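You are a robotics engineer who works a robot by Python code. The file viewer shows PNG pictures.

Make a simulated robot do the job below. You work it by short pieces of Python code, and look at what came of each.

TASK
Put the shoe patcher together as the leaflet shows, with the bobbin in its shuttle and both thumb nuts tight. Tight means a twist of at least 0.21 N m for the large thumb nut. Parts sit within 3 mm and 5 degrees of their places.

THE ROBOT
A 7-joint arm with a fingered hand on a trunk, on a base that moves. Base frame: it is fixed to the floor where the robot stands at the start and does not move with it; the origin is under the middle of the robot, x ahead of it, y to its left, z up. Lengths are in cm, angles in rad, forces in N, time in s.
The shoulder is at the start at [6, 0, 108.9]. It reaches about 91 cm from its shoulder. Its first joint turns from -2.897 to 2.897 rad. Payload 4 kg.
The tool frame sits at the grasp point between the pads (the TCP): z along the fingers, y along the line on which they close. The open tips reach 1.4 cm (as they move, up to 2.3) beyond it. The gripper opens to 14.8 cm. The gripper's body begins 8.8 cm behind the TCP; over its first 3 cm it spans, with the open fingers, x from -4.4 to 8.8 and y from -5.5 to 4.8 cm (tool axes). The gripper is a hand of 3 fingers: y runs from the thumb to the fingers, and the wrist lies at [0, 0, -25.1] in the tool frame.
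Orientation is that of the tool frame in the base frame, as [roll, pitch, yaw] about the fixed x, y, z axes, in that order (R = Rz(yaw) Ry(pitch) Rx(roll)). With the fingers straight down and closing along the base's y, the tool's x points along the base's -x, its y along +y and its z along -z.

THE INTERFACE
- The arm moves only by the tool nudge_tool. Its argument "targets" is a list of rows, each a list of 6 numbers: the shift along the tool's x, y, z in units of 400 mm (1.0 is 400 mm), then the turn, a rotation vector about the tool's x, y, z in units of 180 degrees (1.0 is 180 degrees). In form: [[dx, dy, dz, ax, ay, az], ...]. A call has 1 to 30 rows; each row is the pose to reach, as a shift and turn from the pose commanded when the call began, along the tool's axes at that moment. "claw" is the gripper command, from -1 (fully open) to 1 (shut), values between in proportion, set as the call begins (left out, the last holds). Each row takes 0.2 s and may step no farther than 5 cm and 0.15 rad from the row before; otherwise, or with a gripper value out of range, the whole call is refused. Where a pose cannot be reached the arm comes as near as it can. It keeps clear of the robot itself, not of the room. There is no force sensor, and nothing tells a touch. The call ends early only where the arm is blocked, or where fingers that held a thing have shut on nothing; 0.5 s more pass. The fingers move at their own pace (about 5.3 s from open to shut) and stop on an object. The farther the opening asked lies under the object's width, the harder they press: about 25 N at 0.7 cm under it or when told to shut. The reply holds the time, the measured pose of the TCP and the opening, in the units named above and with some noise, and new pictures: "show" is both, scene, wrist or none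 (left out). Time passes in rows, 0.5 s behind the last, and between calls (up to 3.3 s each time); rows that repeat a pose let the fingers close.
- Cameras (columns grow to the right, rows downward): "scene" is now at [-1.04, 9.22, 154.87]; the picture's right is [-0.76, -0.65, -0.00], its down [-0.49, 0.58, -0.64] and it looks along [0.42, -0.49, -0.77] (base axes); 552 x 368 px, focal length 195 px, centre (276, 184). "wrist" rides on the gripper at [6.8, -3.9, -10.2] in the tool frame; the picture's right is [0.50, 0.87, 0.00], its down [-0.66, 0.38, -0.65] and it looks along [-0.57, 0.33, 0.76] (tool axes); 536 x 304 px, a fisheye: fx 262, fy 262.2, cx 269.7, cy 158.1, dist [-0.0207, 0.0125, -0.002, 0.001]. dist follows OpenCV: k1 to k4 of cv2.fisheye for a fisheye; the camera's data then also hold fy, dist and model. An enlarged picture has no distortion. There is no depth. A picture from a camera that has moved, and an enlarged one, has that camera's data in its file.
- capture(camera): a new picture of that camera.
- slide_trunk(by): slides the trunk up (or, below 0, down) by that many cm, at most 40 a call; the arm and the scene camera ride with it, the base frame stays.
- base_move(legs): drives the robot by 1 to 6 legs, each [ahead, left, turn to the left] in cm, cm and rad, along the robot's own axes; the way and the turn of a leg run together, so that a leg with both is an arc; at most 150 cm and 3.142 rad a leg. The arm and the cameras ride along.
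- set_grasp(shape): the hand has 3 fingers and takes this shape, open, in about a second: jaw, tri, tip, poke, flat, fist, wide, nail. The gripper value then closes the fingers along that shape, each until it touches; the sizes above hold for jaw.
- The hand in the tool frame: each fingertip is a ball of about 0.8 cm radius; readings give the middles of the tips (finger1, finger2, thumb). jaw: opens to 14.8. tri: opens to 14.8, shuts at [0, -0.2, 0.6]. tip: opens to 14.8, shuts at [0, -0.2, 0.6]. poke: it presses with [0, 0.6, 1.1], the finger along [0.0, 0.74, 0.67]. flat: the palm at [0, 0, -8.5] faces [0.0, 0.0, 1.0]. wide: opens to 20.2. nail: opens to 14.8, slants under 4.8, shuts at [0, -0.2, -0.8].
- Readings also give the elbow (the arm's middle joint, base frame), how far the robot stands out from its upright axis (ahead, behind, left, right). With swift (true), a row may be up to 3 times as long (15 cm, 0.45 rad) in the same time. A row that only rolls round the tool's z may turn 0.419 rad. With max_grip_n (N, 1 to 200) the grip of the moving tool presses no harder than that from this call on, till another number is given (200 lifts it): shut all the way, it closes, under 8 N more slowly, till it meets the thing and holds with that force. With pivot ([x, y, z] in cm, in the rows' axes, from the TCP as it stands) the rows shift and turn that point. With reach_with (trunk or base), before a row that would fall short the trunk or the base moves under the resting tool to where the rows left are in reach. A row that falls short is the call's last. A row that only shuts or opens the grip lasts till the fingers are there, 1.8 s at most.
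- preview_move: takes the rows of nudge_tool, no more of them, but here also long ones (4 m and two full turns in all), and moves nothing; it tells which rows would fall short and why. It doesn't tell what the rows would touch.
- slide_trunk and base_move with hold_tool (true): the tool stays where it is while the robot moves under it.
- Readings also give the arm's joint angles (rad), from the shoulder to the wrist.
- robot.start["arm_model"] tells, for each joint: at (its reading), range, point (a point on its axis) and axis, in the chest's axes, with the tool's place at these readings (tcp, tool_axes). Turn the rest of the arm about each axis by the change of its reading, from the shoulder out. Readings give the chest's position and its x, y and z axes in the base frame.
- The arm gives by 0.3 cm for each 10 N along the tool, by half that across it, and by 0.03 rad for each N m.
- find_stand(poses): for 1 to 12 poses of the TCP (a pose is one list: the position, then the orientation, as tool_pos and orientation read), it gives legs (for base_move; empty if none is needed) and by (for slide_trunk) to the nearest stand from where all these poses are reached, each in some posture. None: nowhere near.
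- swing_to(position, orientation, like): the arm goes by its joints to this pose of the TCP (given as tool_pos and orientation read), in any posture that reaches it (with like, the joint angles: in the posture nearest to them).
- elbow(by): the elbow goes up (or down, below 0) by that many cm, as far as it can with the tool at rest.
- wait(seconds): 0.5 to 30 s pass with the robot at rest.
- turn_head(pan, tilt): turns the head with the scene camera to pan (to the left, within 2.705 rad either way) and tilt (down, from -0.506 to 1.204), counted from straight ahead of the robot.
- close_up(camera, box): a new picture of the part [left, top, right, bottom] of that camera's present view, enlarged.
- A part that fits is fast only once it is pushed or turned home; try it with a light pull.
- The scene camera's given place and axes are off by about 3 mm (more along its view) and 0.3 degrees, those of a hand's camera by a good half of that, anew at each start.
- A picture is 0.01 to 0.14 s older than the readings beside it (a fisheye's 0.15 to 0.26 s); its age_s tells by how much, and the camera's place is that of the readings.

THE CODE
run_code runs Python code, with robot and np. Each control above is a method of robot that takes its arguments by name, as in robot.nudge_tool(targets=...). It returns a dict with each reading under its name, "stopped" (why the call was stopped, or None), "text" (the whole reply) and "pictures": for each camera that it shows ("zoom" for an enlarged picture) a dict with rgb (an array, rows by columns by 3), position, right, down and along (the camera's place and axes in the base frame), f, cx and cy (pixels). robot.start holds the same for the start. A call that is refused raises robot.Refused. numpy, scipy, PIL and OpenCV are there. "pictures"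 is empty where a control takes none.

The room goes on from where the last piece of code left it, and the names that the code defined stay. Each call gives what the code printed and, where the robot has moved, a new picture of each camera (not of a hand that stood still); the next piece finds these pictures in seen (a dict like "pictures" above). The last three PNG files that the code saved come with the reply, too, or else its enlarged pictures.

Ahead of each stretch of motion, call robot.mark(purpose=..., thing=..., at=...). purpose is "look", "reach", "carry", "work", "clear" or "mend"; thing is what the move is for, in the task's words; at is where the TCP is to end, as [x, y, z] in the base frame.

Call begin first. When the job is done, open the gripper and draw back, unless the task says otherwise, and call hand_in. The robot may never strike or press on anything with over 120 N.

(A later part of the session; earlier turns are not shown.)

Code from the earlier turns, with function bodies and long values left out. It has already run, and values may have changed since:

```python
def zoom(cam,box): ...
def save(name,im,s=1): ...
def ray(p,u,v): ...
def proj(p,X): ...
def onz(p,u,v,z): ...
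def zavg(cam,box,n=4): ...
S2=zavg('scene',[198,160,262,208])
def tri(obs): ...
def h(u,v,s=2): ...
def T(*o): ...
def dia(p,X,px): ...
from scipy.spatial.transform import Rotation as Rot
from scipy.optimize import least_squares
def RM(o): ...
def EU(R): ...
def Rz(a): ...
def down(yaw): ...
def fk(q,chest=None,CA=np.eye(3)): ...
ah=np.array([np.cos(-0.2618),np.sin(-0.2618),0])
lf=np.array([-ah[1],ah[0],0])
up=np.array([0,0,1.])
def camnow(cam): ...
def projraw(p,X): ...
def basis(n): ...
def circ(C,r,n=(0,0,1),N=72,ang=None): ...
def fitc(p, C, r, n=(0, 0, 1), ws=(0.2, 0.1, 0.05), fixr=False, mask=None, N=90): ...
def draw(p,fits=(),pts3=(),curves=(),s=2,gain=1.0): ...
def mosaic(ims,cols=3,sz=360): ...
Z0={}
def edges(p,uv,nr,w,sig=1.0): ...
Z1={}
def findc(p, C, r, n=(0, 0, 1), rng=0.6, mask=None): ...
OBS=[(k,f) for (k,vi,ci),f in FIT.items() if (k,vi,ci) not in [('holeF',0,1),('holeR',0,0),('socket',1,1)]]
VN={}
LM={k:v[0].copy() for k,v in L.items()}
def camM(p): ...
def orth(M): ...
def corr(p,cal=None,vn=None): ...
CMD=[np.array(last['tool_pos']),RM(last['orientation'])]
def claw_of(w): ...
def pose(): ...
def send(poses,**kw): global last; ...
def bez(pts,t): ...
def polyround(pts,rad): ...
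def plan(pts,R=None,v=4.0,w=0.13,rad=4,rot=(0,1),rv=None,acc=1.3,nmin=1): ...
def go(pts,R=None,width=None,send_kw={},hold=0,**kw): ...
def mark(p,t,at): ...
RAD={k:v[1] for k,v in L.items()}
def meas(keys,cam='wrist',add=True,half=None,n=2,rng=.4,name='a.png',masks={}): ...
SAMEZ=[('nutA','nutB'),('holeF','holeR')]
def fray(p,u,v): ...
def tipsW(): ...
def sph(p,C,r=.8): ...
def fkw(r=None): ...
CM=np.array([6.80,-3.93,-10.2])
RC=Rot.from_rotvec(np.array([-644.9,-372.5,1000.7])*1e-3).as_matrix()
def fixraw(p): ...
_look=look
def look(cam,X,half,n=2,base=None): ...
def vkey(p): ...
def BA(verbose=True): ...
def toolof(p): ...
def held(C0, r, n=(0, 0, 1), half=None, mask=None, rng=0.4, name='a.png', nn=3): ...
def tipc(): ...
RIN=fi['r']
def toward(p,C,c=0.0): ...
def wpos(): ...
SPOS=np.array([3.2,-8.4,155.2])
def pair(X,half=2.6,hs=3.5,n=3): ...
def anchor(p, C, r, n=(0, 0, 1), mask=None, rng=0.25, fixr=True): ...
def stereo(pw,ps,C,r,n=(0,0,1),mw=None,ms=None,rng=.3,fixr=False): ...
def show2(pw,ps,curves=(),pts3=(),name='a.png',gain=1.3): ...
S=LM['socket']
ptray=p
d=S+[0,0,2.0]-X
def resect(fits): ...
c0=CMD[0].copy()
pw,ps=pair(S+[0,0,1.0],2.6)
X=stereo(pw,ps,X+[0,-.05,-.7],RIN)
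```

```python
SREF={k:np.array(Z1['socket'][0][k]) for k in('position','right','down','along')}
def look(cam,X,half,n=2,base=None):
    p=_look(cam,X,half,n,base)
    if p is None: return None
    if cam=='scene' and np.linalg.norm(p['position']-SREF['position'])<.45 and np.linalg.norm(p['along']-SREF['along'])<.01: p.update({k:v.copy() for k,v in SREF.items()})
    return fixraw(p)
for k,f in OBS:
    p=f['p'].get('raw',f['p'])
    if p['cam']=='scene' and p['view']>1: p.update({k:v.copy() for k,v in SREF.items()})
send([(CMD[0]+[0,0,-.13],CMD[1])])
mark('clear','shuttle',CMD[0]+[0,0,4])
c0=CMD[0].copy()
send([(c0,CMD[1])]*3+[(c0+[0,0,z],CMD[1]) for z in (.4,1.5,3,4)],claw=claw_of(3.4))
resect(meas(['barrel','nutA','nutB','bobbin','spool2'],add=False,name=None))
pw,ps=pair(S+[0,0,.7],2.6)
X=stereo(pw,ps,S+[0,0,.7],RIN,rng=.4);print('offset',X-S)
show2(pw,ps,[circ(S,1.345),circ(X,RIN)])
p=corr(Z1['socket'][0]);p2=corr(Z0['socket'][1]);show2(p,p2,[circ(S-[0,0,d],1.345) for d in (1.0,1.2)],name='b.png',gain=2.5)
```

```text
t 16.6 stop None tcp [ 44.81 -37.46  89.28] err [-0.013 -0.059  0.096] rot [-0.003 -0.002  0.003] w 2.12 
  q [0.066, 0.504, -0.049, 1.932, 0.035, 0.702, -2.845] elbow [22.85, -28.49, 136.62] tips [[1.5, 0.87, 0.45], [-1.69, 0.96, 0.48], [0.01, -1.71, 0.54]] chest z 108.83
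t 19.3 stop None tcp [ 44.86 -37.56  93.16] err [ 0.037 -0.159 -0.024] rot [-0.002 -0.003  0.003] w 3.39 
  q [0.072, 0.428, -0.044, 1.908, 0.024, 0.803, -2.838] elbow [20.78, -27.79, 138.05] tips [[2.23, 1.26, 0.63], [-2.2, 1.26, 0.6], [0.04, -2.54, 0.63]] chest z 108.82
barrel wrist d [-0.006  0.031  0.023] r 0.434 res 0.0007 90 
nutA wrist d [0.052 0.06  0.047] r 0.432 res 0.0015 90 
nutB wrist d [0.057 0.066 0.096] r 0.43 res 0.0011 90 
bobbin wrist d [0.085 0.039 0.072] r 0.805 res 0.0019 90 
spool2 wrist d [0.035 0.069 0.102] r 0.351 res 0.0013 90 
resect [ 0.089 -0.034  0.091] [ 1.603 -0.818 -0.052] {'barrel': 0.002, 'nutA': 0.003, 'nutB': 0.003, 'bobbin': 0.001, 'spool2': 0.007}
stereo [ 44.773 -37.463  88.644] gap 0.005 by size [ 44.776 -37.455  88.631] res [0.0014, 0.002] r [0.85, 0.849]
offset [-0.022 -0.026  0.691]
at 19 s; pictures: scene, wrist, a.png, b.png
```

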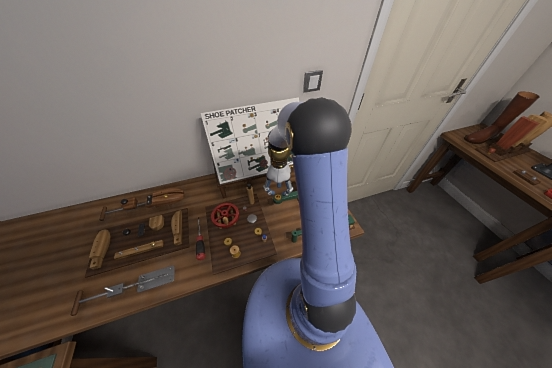

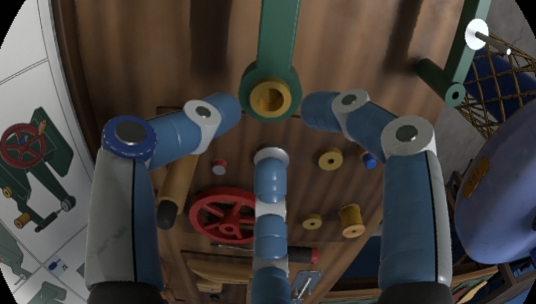

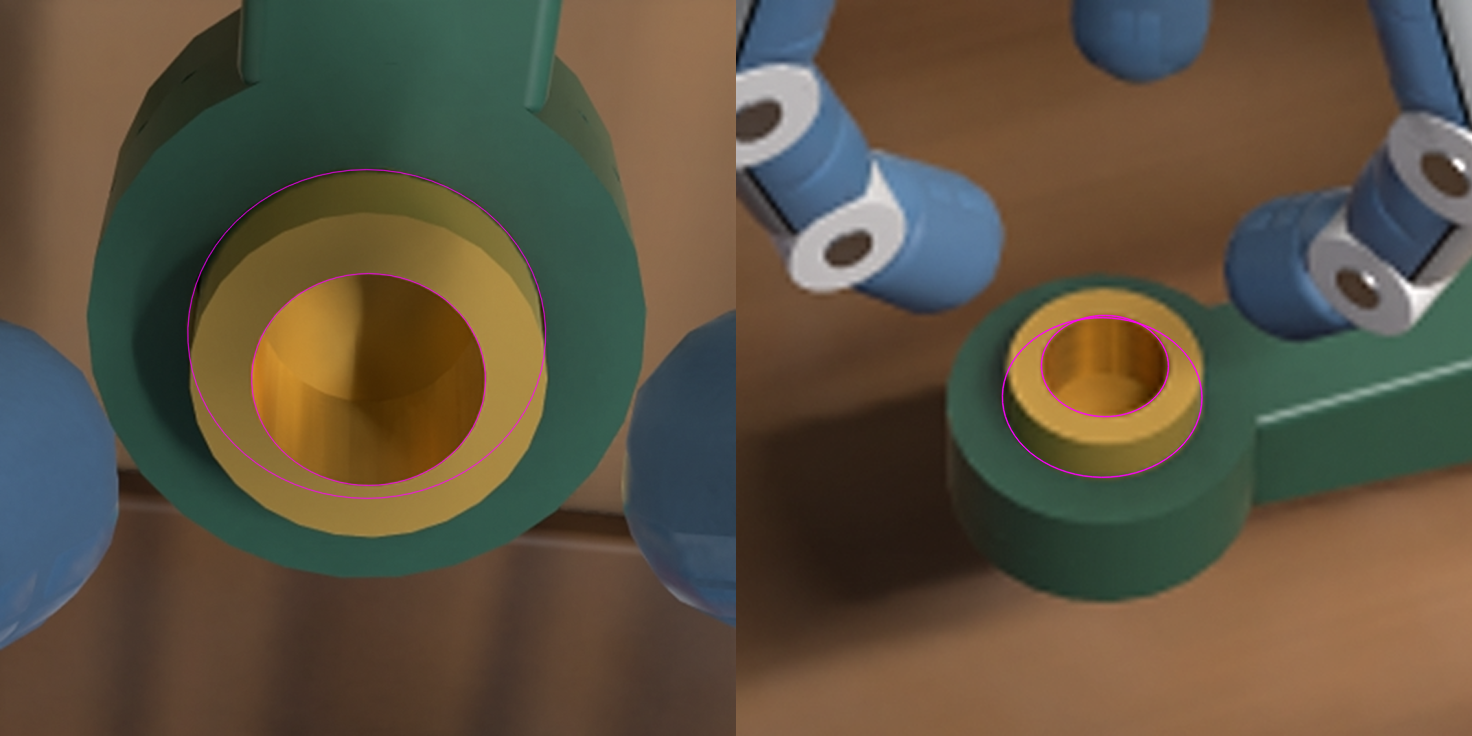

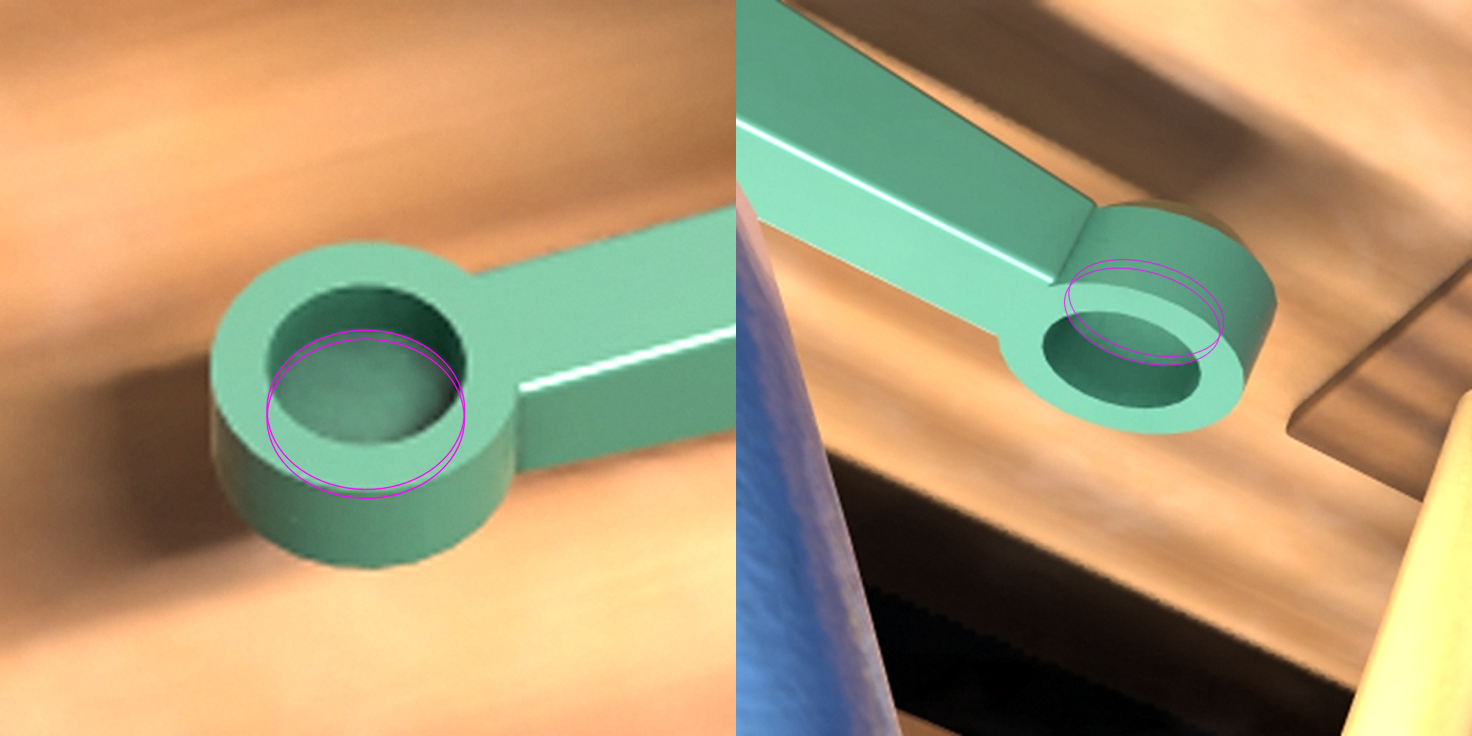

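```python
LM['shut2']=X.copy();RAD['shut2']=.85
def manual(p,u,v): return (corr(p),*h(u,v))
pw,ps=pair([55.3,-29.6,90.2],2.5,3)
Xh=stereo(pw,ps,[55.4,-29.5,89.45],1.15,mw=toward(wpos(),np.array([55.3,-29.6,89.5]),-.3),ms=toward(SPOS,np.array([55.3,-29.6,89.5]),-.3),rng=.5)
show2(pw,ps,[circ(Xh,1.15),circ(Xh,.8),circ(Xh+[0,0,2],.6)])
H=LM['hub'];pw,ps=pair(H-[0,0,1],7,7)
show2(pw,ps,[circ(H-[0,0,1.5],6),circ(H-[0,0,1.5],4.9),circ(H-[0,0,2.9],6),circ(H,1.4)],name='b.png')
p=corr(look('scene',[58,-40,88],22,2));save('c.png',draw(p,gain=1.3));pst=p
```

```text
stereo [ 55.401 -29.313  89.643] gap 0.077 by size [ 55.196 -29.542  89.818] res [0.0107, 0.0232] r [1.167, 1.103]
at 19 s; pictures: a.png, b.png, c.png
```

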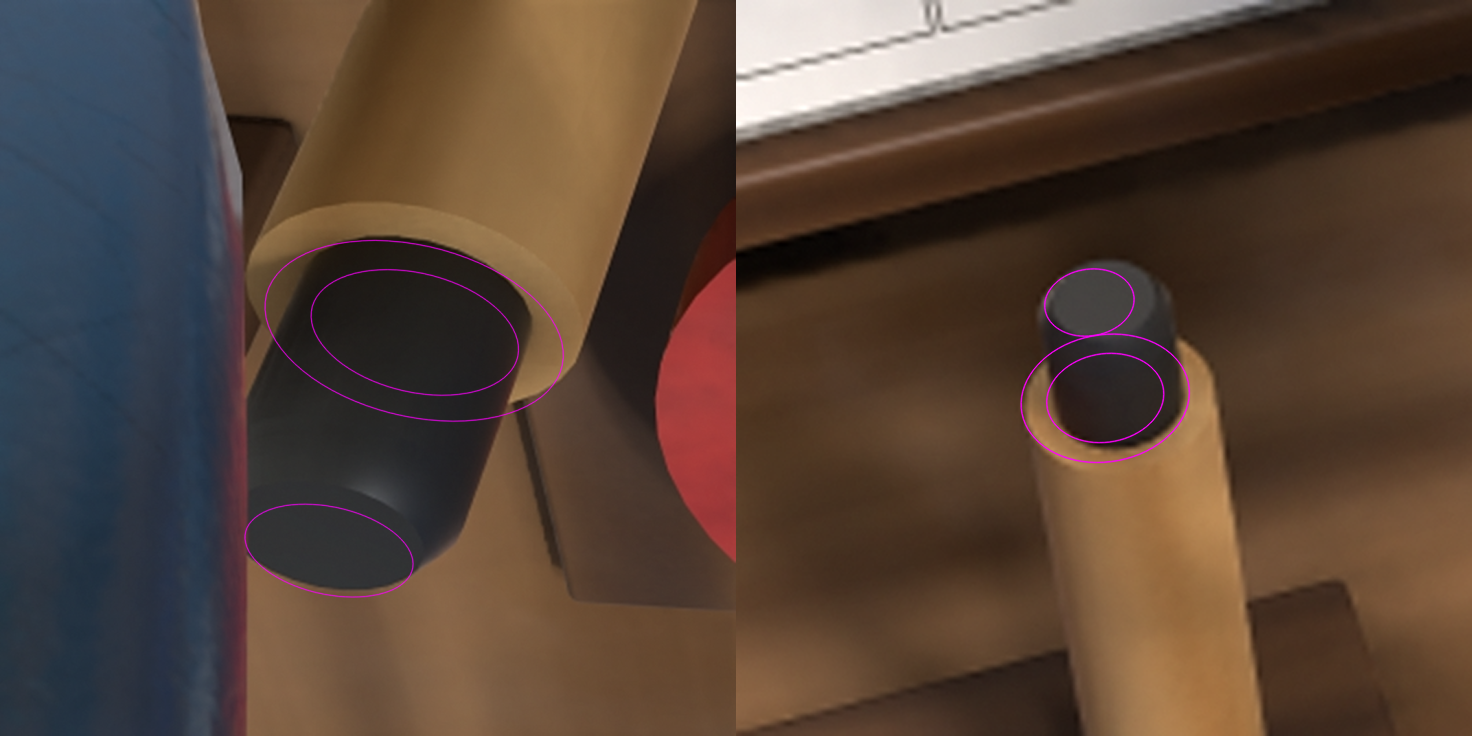

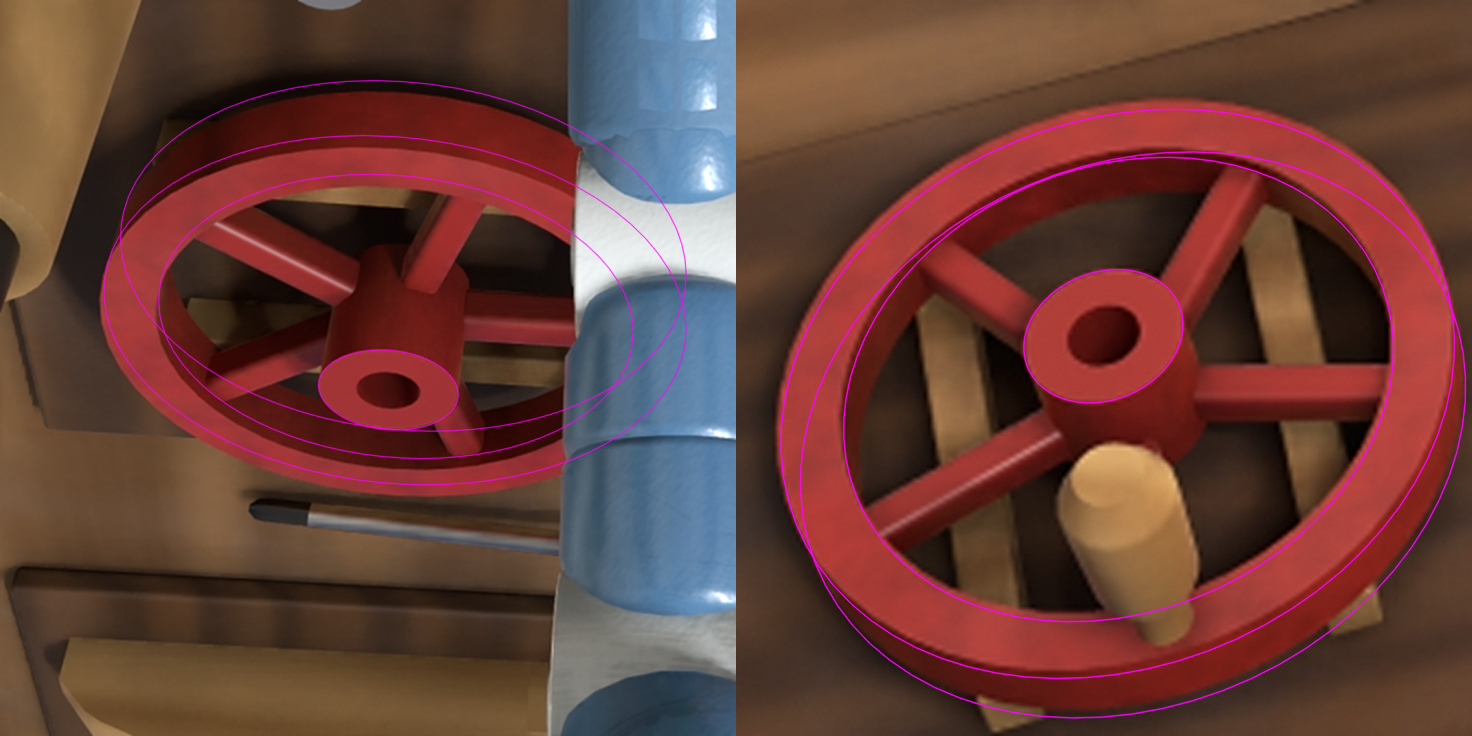

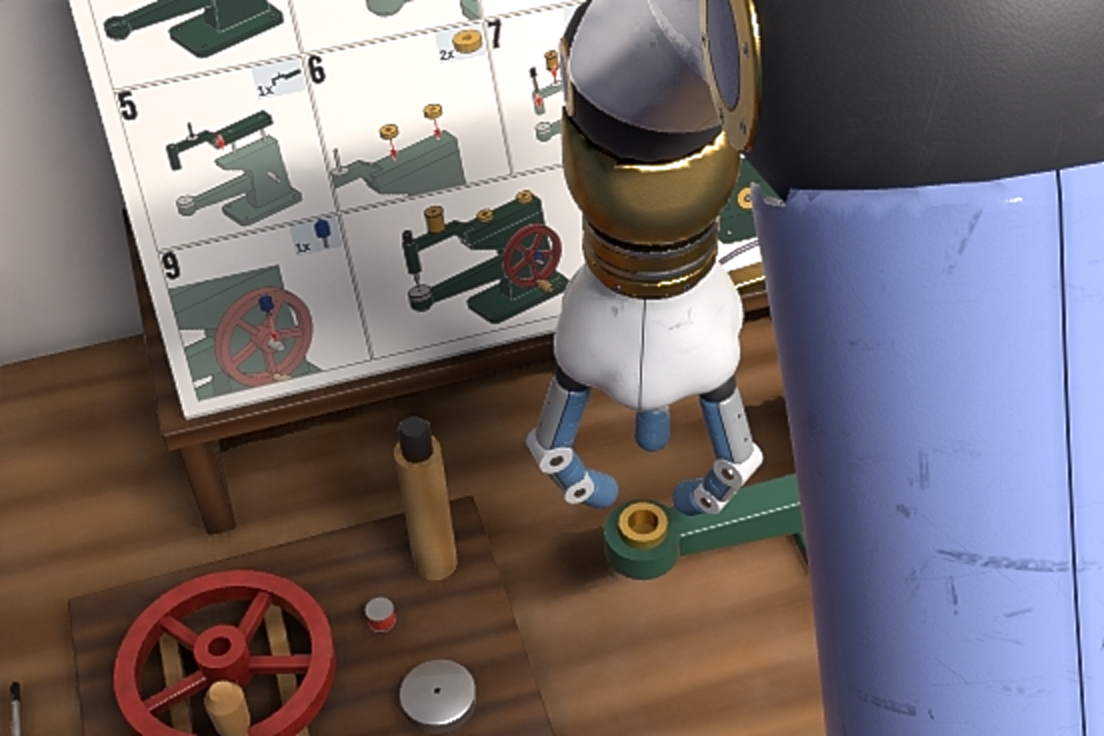

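```python
pw,ps=pair([55.3,-29.6,90.2],2.5,3);c=np.array([55.4,-29.55,89.45])
Xh=stereo(pw,ps,c,1.3,mw=toward(wpos(),c,-.3),ms=toward(SPOS,c,-.3),rng=.3)
Xt=stereo(pw,ps,Xh+[0,0,2.1],.62,rng=.2)
show2(pw,ps,[circ(Xh,1.3),circ(Xh,.9),circ(Xt,.62)])
print(Xh-LM['bobbin'],np.linalg.norm((Xh-LM['bobbin'])[:2]),np.degrees(np.arctan2(*(Xh-LM['bobbin'])[1::-1])))
t,R=toolof(pw);print('true-cmd',t-CMD[0])
p=corr(look('scene',t+[0,0,8],8,2))
hexa=lambda z,r:[t+R@np.array([r*np.cos(a),r*np.sin(a),z]) for a in np.radians(np.arange(30,390,60))]
save('b.png',draw(p,curves=[hexa(-8.8,4.8),circ(t+R@[0,0,-8.8],4.8),circ(t+R@[0,0,-13.6],3.2)],pts3=[t+R@CM],gain=1.1))
print('stand corner',tri([manual(pst,168,440),(S2,*h(200,158))]))
```

```text
stereo [ 55.334 -29.493  89.54 ] gap 0.017 by size [ 55.37  -29.456  89.512] res [0.0022, 0.0051] r [1.297, 1.3]
stereo [ 55.34  -29.491  91.641] gap 0.002 by size [ 54.037 -31.191  92.908] res [0.0019, 0.0075] r [0.696, 0.706]
[ 1.907 -4.709  9.294] 5.08028732404876 -67.95550953563885
true-cmd [-0.073 -0.112 -0.092]
stand corner (array([ 64.28 , -18.353,  89.368]), [np.float64(0.1460767102693819), np.float64(0.14607671026938582)])
at 19 s; pictures: a.png, b.png
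```

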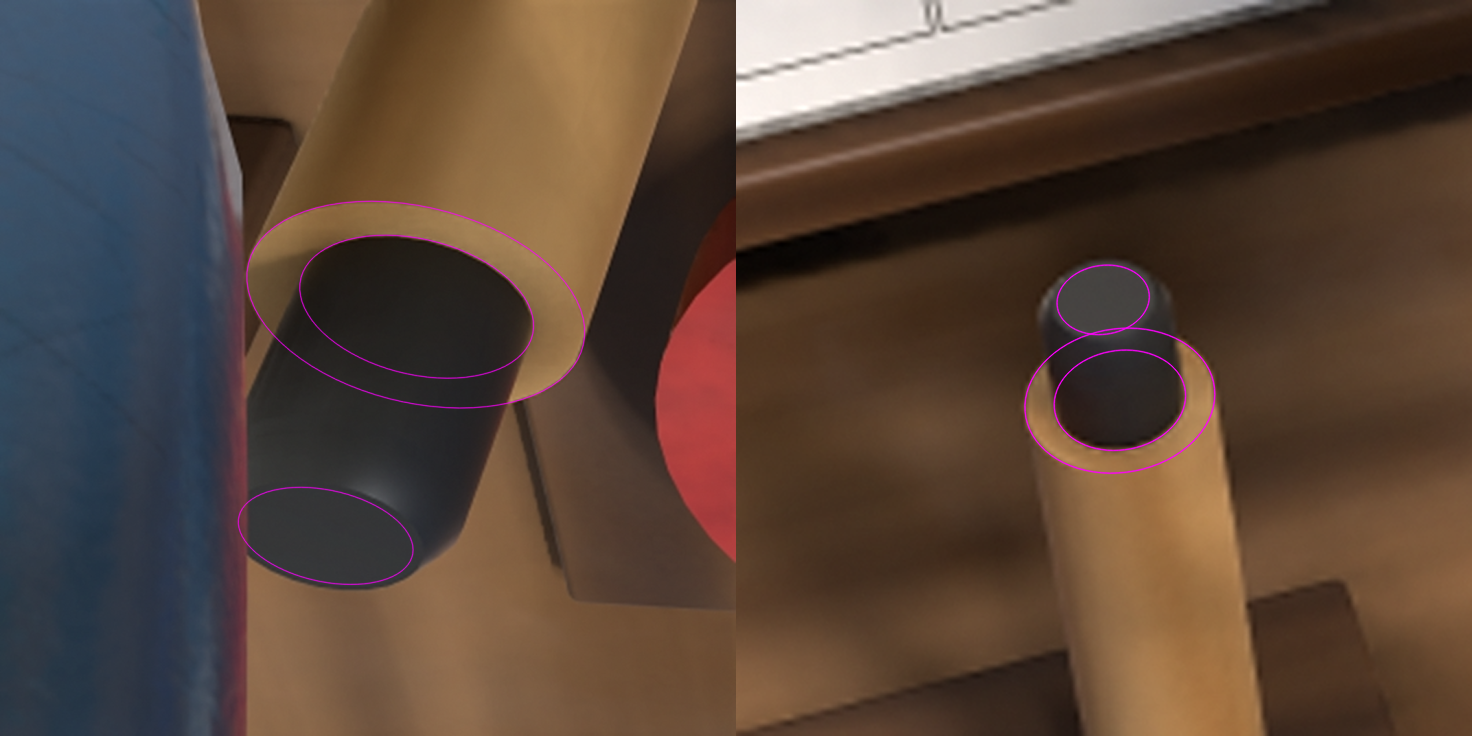

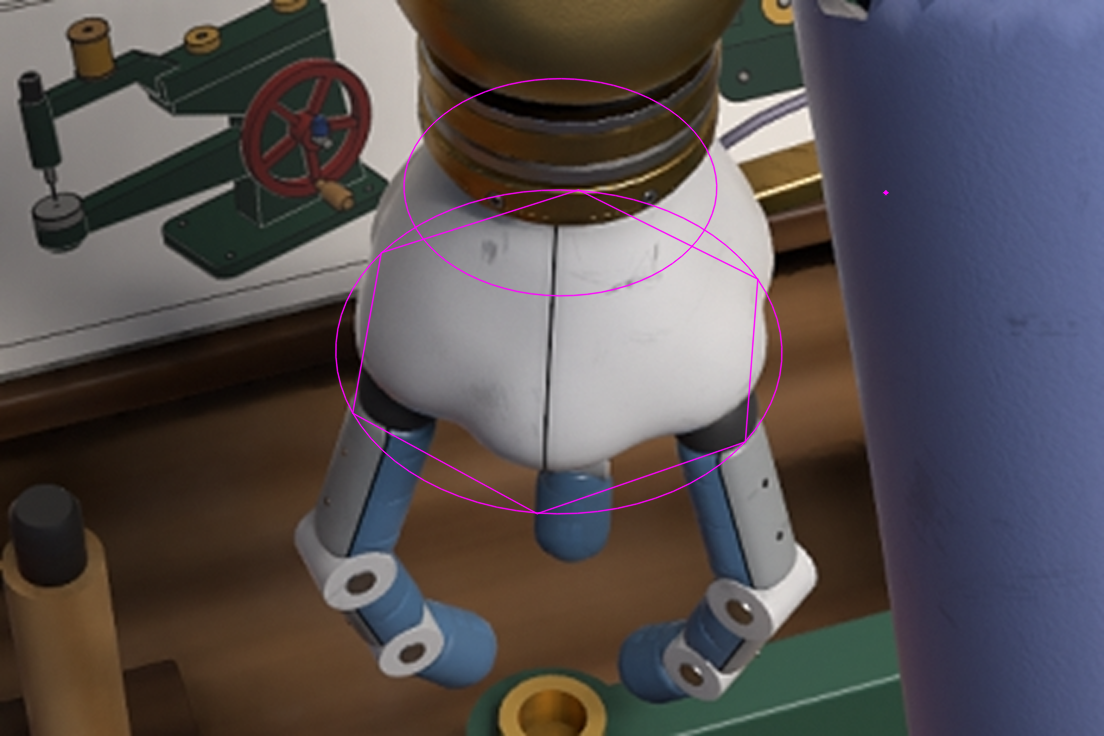

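```python
LM['holder']=Xh.copy();RAD['holder']=1.3;LM['bartop']=Xt.copy();RAD['bartop']=.7
TRAY=78.93
def handpts(w):
    rho=w/2+.75;P_=[];nm=[]
    k=np.clip((rho-2.8)/5.4,0,1)
    for a,n in((30,'f1'),(150,'f2'),(270,'th')):
        e=np.array([np.cos(np.radians(a)),np.sin(np.radians(a)),0])
        ch=[(rho,.6,.8),(rho+1.95*(1-k)+.1*k,-.72-1.0*k,1.05),(5.83+.5*(rho-2.8)*(1-.35*k),-3.95-1*k,1.15),(3.7,-9,1.0)]
        for A,B in zip(ch[:-1],ch[1:]):
            for s in np.linspace(0,1,6):
                q=np.array(A)*(1-s)+np.array(B)*s;P_.append([*(e*q[0]+[0,0,q[1]]),q[2]]);nm.append(n)
    for a in range(30,390,60):
        A=np.array([np.cos(np.radians(a)),np.sin(np.radians(a))])*4.15;B=np.array([np.cos(np.radians(a+60)),np.sin(np.radians(a+60))])*4.15
        for s in(0,.25,.5,.75):
            for z in(-9.3,-10.8):P_.append([*(A*(1-s)+B*s),z,.8]);nm.append('body')
    P_.append([*CM,2.0]);nm.append('cam');P_.append([0,0,-14,4]);nm.append('wr');P_.append([0,0,-19,4.5]);nm.append('wr');P_.append([0,0,-25,5.5]);nm.append('wr')
    return np.array(P_),nm
def cyl(c,r,z0,z1):
    def d(X):
        a=np.linalg.norm(X[:,:2]-np.array(c)[:2],axis=1)-r;b=np.maximum(z0-X[:,2],X[:,2]-z1)
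        return np.hypot(np.maximum(a,0),np.maximum(b,0))+np.minimum(np.maximum(a,b),0)
    return d
def boxb(a0,a1,l0,l1,z0,z1):
    def d(X):
        q=np.stack([np.maximum(a0-X@ah,X@ah-a1),np.maximum(l0-X@lf,X@lf-l1),np.maximum(z0-X[:,2],X[:,2]-z1)],1)
        return np.linalg.norm(np.maximum(q,0),axis=1)+np.minimum(q.max(1),0)
    return d
Sa,Sl=S@ah,S@lf;print(Sa,Sl,np.array([64.28,-18.35,0])@ah)
OB={'table':boxb(28,100,-60,100,70,TRAY),'holder':cyl(Xh,1.3,TRAY,89.54),'bar':cyl(Xh,.9,89,91.64),'wheel':cyl(H,6,TRAY,81.55),'hub':cyl(H,1.4,TRAY,82.75),'crank':cyl([49.3,-14.2],1,TRAY,86.5),
'cap':cyl(LM['caph'],2.15,TRAY,80.05),'nutA':cyl(LM['nutA'],1.52,TRAY,80.25),'nutB':cyl(LM['nutB'],1.52,TRAY,80.25),'spool':cyl(LM['spool2'],1.7,TRAY,83),'pin':cyl([35.45,-24.45],1,TRAY,82.3),
'socket':cyl(S,2.1,85.5,87.95),'arm':boxb(Sa-1.3,Sa+1.3,Sl-19,Sl-2,84,88.2),'top':boxb(Sa-1.9,Sa+1.9,Sl-27,Sl-11.5,90.5,94.3),'col':boxb(Sa-1.9,Sa+1.9,Sl-27,Sl-18,78,94),'studs':boxb(Sa-.5,Sa+.5,Sl-25,Sl-15.5,94,98),'stand':boxb(66.5,100,-48,0,78,92),
'head':boxb(34.4,38.4,-53,-24.3,78,85.5),'spin':cyl(LM['disc'],.4,85,89.2)}
def clear(poses,w,skip=(),top=4):
    res={}
    for i,(p,R) in enumerate(poses):
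        hp,nm=handpts(w[min(i,len(w)-1)] if np.ndim(w) else w);X=hp[:,:3]@R.T+p
        for k,d in OB.items():
            if k in skip: continue
            dd=d(X)-hp[:,3];j=np.argmin(dd)
            if k not in res or dd[j]<res[k][0]: res[k]=(round(float(dd[j]),2),nm[j],i)
    return sorted(res.items(),key=lambda kv:kv[1][0])[:top]
def lean(az,deg): return Rot.from_rotvec(np.radians(deg)*np.array([-np.sin(np.radians(az)),np.cos(np.radians(az)),0])).as_matrix()
B=LM['bobbin']
for yaw in(-16,-10,-5,0):
    for az in(112,135):
        Rb=lean(az,7)@down(np.radians(yaw));print(yaw,az,clear([(B-Rb@[0,0,.38],Rb)],2.3,skip=['table']))
Rb=lean(120,7)@down(np.radians(-9));g=B-Rb@[0,0,.38]
ps_=plan([[48,-26,93],g-Rb@[0,0,6],g-Rb@[0,0,2]],Rb,rad=[6,3],rot=(0,.7));print(len(ps_),clear(ps_,2.6),send(ps_,preview=True))
```

```text
52.95789537600077 -24.567962622036763 66.83904225746316
-16 112 [('wheel', (0.07, 'f1', 0)), ('holder', (0.74, 'body', 0)), ('bar', (0.94, 'body', 0)), ('cap', (1.82, 'f1', 0))]
-16 135 [('wheel', (0.14, 'f1', 0)), ('holder', (0.61, 'body', 0)), ('bar', (0.79, 'body', 0)), ('cap', (1.77, 'f1', 0))]
-10 112 [('holder', (0.47, 'th', 0)), ('wheel', (0.5, 'f1', 0)), ('bar', (1.0, 'body', 0)), ('cap', (1.45, 'f1', 0))]
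-10 135 [('holder', (0.52, 'th', 0)), ('wheel', (0.57, 'f1', 0)), ('bar', (0.9, 'body', 0)), ('cap', (1.39, 'f1', 0))]
-5 112 [('holder', (0.09, 'th', 0)), ('wheel', (0.52, 'f2', 0)), ('bar', (1.0, 'body', 0)), ('cap', (1.16, 'f1', 0))]
-5 135 [('holder', (0.17, 'th', 0)), ('wheel', (0.59, 'f2', 0)), ('bar', (0.92, 'body', 0)), ('cap', (1.09, 'f1', 0))]
0 112 [('holder', (-0.34, 'th', 0)), ('wheel', (0.16, 'f2', 0)), ('bar', (0.85, 'th', 0)), ('cap', (0.89, 'f1', 0))]
0 135 [('holder', (-0.21, 'th', 0)), ('wheel', (0.24, 'f2', 0)), ('cap', (0.81, 'f1', 0)), ('bar', (0.93, 'body', 0))]
13 [('holder', (0.59, 'th', 12)), ('wheel', (0.99, 'f1', 12)), ('bar', (1.26, 'th', 11)), ('table', (2.05, 'f1', 12))] every row is in reach
fingertips at the last pose, as now bent (base frame): [[51.4, -23.1, 81.7], [55.7, -23.7, 82.0], [53.0, -27.1, 82.2]]
at 19 s; pictures: scene, wrist
```

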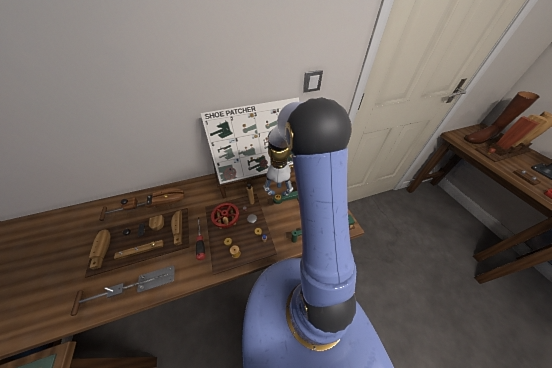

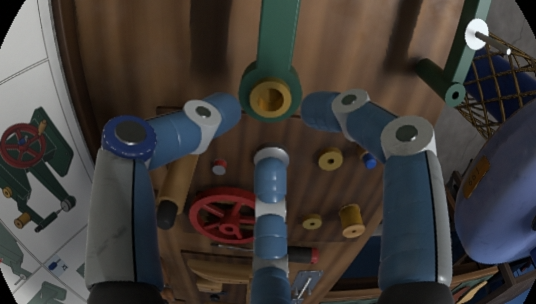

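```python
Rb=lean(115,6)@down(np.radians(-10));g=B-Rb@[0,0,.38]
print(clear([(g,Rb)],2.3))
mark('reach','bobbin',g)
go([[48,-26,93],g-Rb@[0,0,6],g-Rb@[0,0,2]],Rb,width=2.4,rad=[6,3],rot=(0,.7),v=3.5,acc=1.0)
def truetool():
    return toolof(corr(look('wrist',pose()[0],3,1)))
m=meas(['bobbin','caph','hub'],name='b.png');resect(m)
t,R=truetool();print('true-cmd',t-CMD[0],Rot.from_matrix(R@CMD[1].T).as_rotvec(),'bobbin in tool',R.T@(B-t))
pw,ps=pair(B+[0,0,1],3,9);show2(pw,ps,[circ(B,.8)])
```

```text
[('table', (0.12, 'f1', 0)), ('holder', (0.46, 'th', 0)), ('wheel', (0.52, 'f1', 0)), ('bar', (0.83, 'body', 0))]
t 22.6 stop None tcp [ 53.36 -24.68  82.47] err [ 0.037 -0.121 -0.143] rot [ 0.004 -0.002 -0.001] w 2.37 
  q [-0.407, 0.75, -0.204, 1.761, 0.084, 0.595, -1.468] elbow [29.72, -18.72, 130.99] tips [[1.86, 0.98, 0.56], [-1.75, 0.92, 0.71], [-0.01, -2.05, 0.56]] chest z 108.82
bobbin wrist d [-0.064  0.119 -0.025] r 0.798 res 0.0016 90 
caph wrist d [-0.036  0.112  0.01 ] r 0.197 res 0.0002 90 
hub wrist d [ 0.339 -0.042  0.274] r 0.634 res 0.0141 74 BAD
resect [-0.131  0.033 -0.063] [-0.013 -0.363  0.13 ] {'bobbin': 0.001, 'caph': 0.001}
true-cmd [ 0.026 -0.211 -0.001] [ 0.003 -0.003 -0.001] bobbin in tool [0.067 0.194 2.359]
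at 23 s; pictures: scene, wrist, b.png, a.png
```

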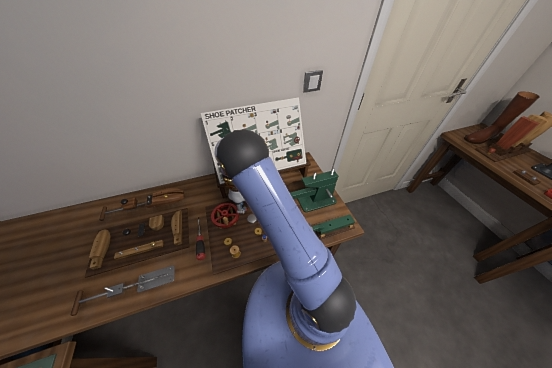

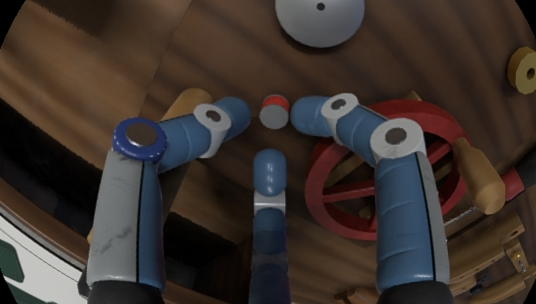

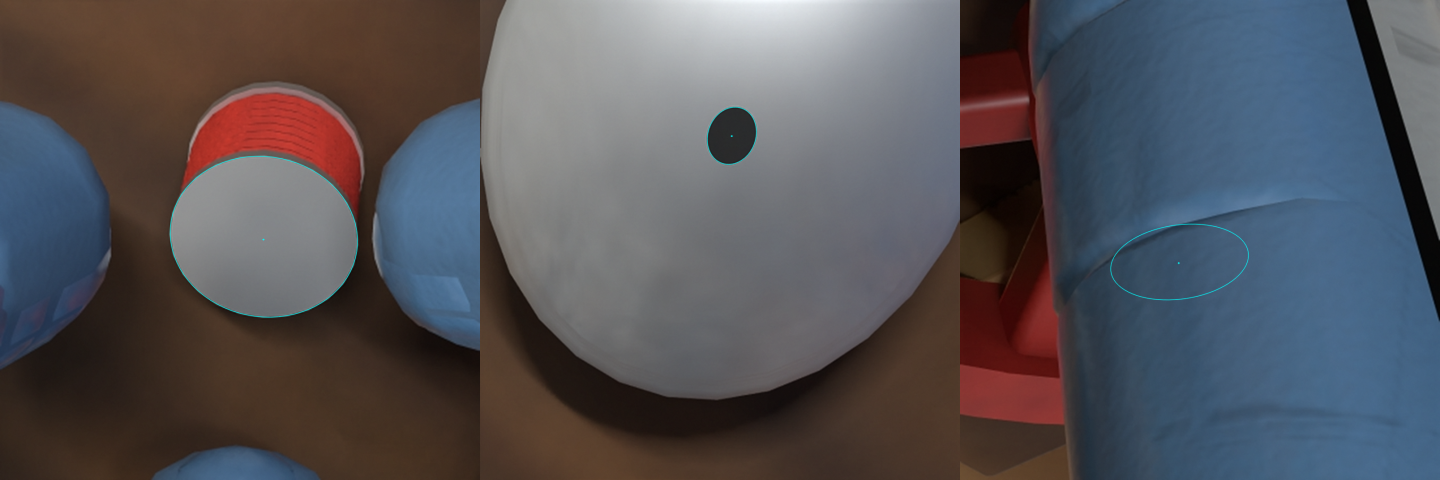

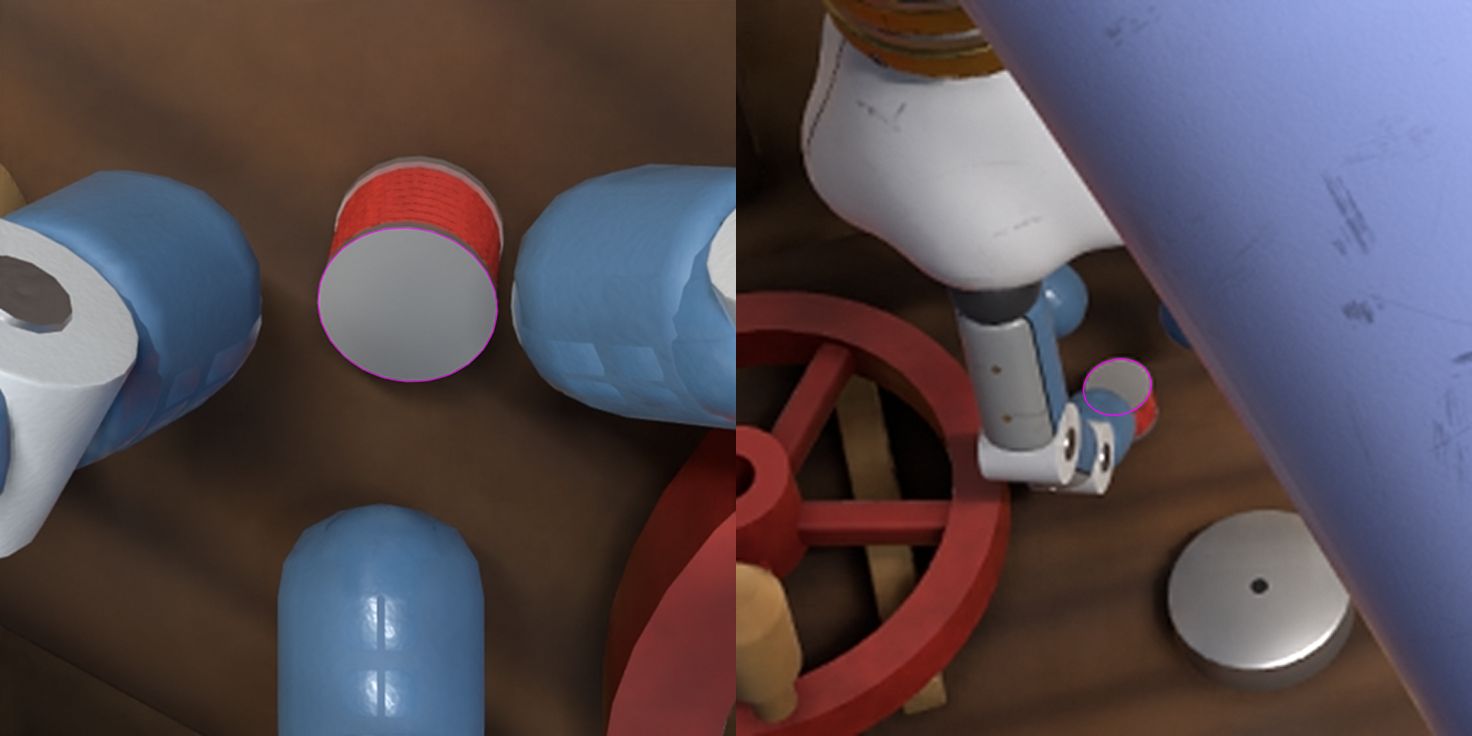

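```python
def resect(fits):
    fits=[(k,f) for k,f in fits.items() if f['res']<0.006 and abs(f['r']/RAD[k]-1)<.06]
    p0=fits[0][1]['p']
    def ff(vn):
        out=[vn/np.array([.1,.1,.1,.0012,.0012,.0012])]
        for k,f in fits:
            p=corr(f['p'],vn=vn);d=LM[k]-p['position'];n=np.linalg.norm(d)
            out.append(np.r_[(d-ray(p,*f['uv'])*n)/.005,(f['ar']*n-RAD[k])/(.003 if f['k']>80 and RAD[k]>.3 else .015)])
        return np.concatenate(out)
    s=least_squares(ff,np.zeros(6),x_scale=[.1,.1,.1,.001,.001,.001],loss='soft_l1',f_scale=2);VN[vkey(p0)]=s.x
    print('resect',s.x[:3],s.x[3:]*1e3,{k:round(float(np.linalg.norm(r[:3])*.005),3) for (k,f),r in zip(fits,s.fun[6:].reshape(-1,4))})
resect(meas(['bobbin','caph','nutB'],add=False,name=None))
t,R=truetool();print('true-cmd',t-CMD[0],'bobbin in tool',R.T@(B-t))
bw=camnow('wrist')
def joint(b):
    u,v=fray(bw,*b);d=RC@np.array([(u-bw['cx'])/bw['f'],(v-bw['cy'])/bw['f'],1]);n=np.array([.5,-.866,0]);t=(0.95-CM@n)/(d@n);X=CM+t*d
    return round(X@[.866,.5,0],2),round(X[2],2)
print('now',joint((339,103)),joint((396,135)),'w3.9',joint((354,97)),joint((411,132)),'shuttle grip',joint((336,106)),joint((393,136)),'open',joint((433,73)),joint((452,130)))
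```

```text
bobbin wrist d [-0.     0.001 -0.   ] r 0.801 res 0.0016 90 
caph wrist d [ 0.    -0.001 -0.   ] r 0.199 res 0.0002 90 
nutB wrist d [ 0.007 -0.014 -0.018] r 0.431 res 0.0014 90 
resect [-0.144  0.042 -0.074] [0.322 0.413 0.747] {'bobbin': 0.002, 'caph': 0.002, 'nutB': 0.001}
true-cmd [ 0.023 -0.214  0.011] bobbin in tool [0.064 0.197 2.37 ]
now (np.float64(3.87), np.float64(-0.8)) (np.float64(5.19), np.float64(-3.94)) w3.9 (np.float64(4.55), np.float64(-0.85)) (np.float64(5.68), np.float64(-4.09)) shuttle grip (np.float64(3.7), np.float64(-0.91)) (np.float64(5.09), np.float64(-3.93)) open (np.float64(8.02), np.float64(-1.54)) (np.float64(6.88), np.float64(-4.75))
at 23 s; pictures: 531_zoom.png, 532_zoom.png, 534_zoom.png
```

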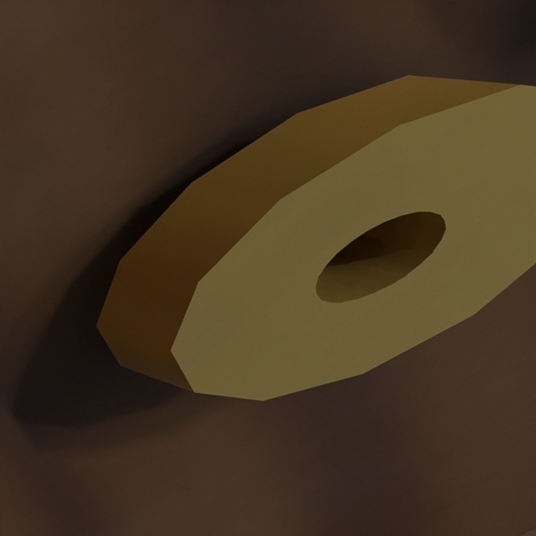

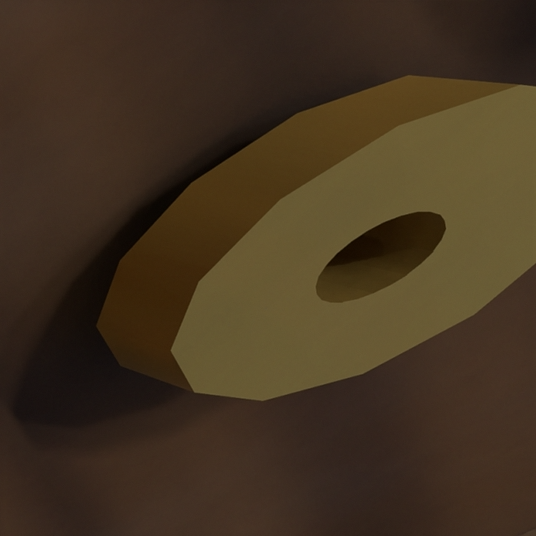

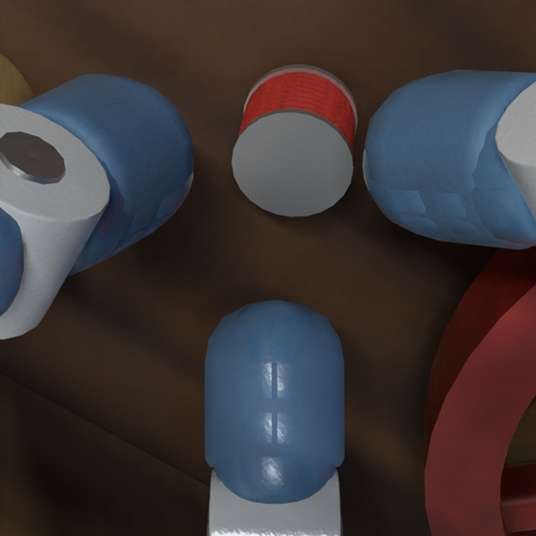

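```python
d=R@(R.T@(B-t)-np.array([.02,0,.36]))
go([CMD[0]+d],v=1.2,acc=.6)
resect(meas(['bobbin','caph','nutB'],add=False,name=None))
t,R=truetool();bt=R.T@(B-t);print('true-cmd',t-CMD[0],'bobbin in tool',bt)
if np.linalg.norm(bt[:2])<.15 and .25<bt[2]<.46:
    send([(CMD[0],CMD[1])]*2,claw=1,max_grip_n=4)
    f=held(bt,.803,n=R.T@up);print(tipc())
```

```text
t 23.7 stop None tcp [ 53.38 -24.67  80.42] err [-0.027 -0.128 -0.175] rot [ 0.004 -0.002  0.001] w 2.37 
  q [-0.4, 0.798, -0.194, 1.752, 0.087, 0.559, -1.466] elbow [31.07, -18.83, 129.74] tips [[1.86, 0.98, 0.56], [-1.75, 0.92, 0.71], [-0.01, -2.05, 0.56]] chest z 108.82
bobbin wrist d [-0.077  0.049 -0.049] r 0.797 res 0.0014 90 
caph wrist d [-0.044  0.04   0.001] r 0.197 res 0.0002 90 
nutB wrist d [-0.98  -0.241 -0.064] r 1.44 res 0.0 2 BAD
resect [-0.073  0.074 -0.069] [-0.08  -0.228  0.12 ] {'bobbin': 0.001, 'caph': 0.001}
true-cmd [ 0.057 -0.189  0.012] bobbin in tool [ 0.049 -0.03   0.362]
t 24.9 stop None tcp [ 53.37 -24.68  80.43] err [-0.037 -0.138 -0.165] rot [ 0.004 -0.002  0.001] w 1.24 
  q [-0.398, 0.798, -0.194, 1.752, 0.087, 0.557, -1.468] elbow [30.9, -19.13, 129.95] tips [[1.19, 0.67, 0.64], [-1.21, 0.54, 0.6], [0.0, -1.42, 0.59]] chest z 108.82
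held: by size [ 0.105 -0.058  0.322] r 0.8073 res 0.0042 80
(array([ 0.026, -0.051]), np.float64(1.3694872767948914))
at 25 s; pictures: scene, wrist, a.png
```

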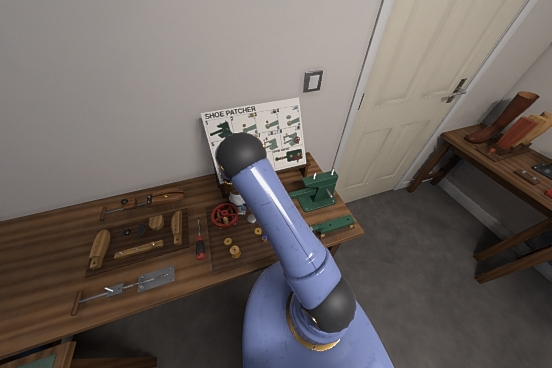

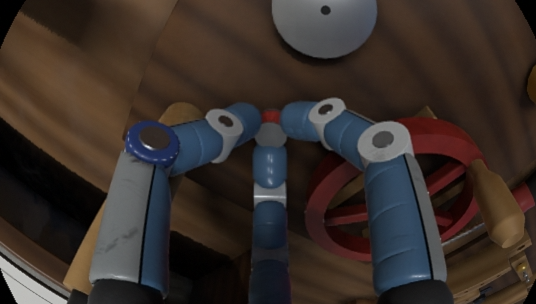

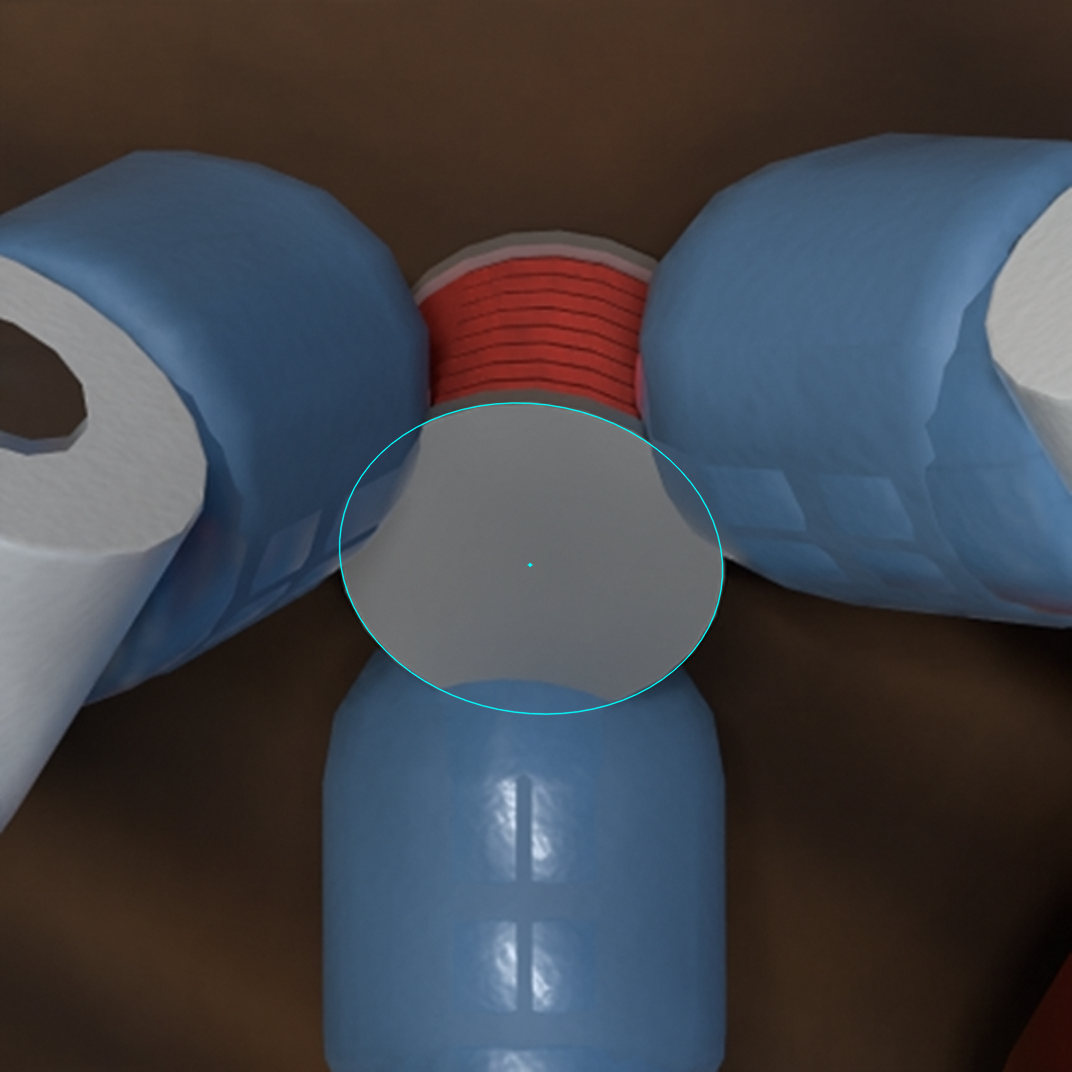

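```python
SH=LM['shut2'];Rb2=Rz(np.radians(60))@Rb;nb=R.T@up
bt=np.array([.07,-.045,.35])
tg=SH+[0,0,1.3+1.4]-Rb2@bt+[0.03,.09,0]
c0=CMD[0].copy()
ps_=plan([c0-Rb@[0,0,6],[48,-26.5,93.5],tg+[0,0,1.8],tg],Rb2,rad=[3,6,2],rot=(.3,.95),v=3.5,acc=.9);print(len(ps_),clear(ps_[1:],1.3))
mark('carry','bobbin',tg-[0,0,1.7])
send(ps_)
resect(meas(['barrel','nutA','nutB','spool2','hub'],add=False,name='b.png'))
t,R=truetool();print('true-cmd',t-CMD[0])
pw,ps=pair(SH+[0,0,1.4],2.2,3)
X=stereo(pw,ps,t+R@bt,.8,rng=.2);print('offset',X-SH)
show2(pw,ps,[circ(SH,.85),circ(X,.8),circ(X-[0,0,1.3],.8)])
```

```text
15 [('holder', (0.67, 'th', 0)), ('wheel', (0.97, 'f1', 0)), ('bar', (1.29, 'th', 1)), ('table', (2.16, 'f1', 0))]
t 28.6 stop None tcp [ 44.83 -37.4   91.65] err [ 0.053 -0.113 -0.042] rot [0.002 0.004 0.004] w 1.24 
  q [0.148, 0.405, 0.031, 2.014, 0.031, 0.625, -2.854] elbow [19.82, -28.41, 138.43] tips [[1.27, 0.58, 0.55], [-1.15, 0.7, 0.59], [0.0, -1.42, 0.59]] chest z 108.85
barrel wrist d [-0.068 -0.099 -0.004] r 0.433 res 0.0006 90 
nutA wrist d [-0.135  0.007  0.023] r 0.431 res 0.0014 90 
nutB wrist d [-0.242  0.036  0.053] r 0.43 res 0.0017 90 
spool2 wrist d [-0.248 -0.01   0.057] r 0.351 res 0.001 90 
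hub wrist d [-0.206  0.117  0.049] r 0.638 res 0.0011 90 
resect [0.055 0.024 0.009] [ 2.892 -6.058  5.688] {'barrel': 0.001, 'nutA': 0.005, 'nutB': 0.003, 'spool2': 0.007, 'hub': 0.002}
true-cmd [ 0.012 -0.087 -0.037]
stereo [ 44.77  -37.563  91.343] gap 0.049 by size [ 44.779 -37.589  91.402] res [0.0076, 0.019] r [0.804, 0.807]
offset [-0.003 -0.099  2.699]
at 29 s; pictures: scene, wrist, b.png, a.png
```

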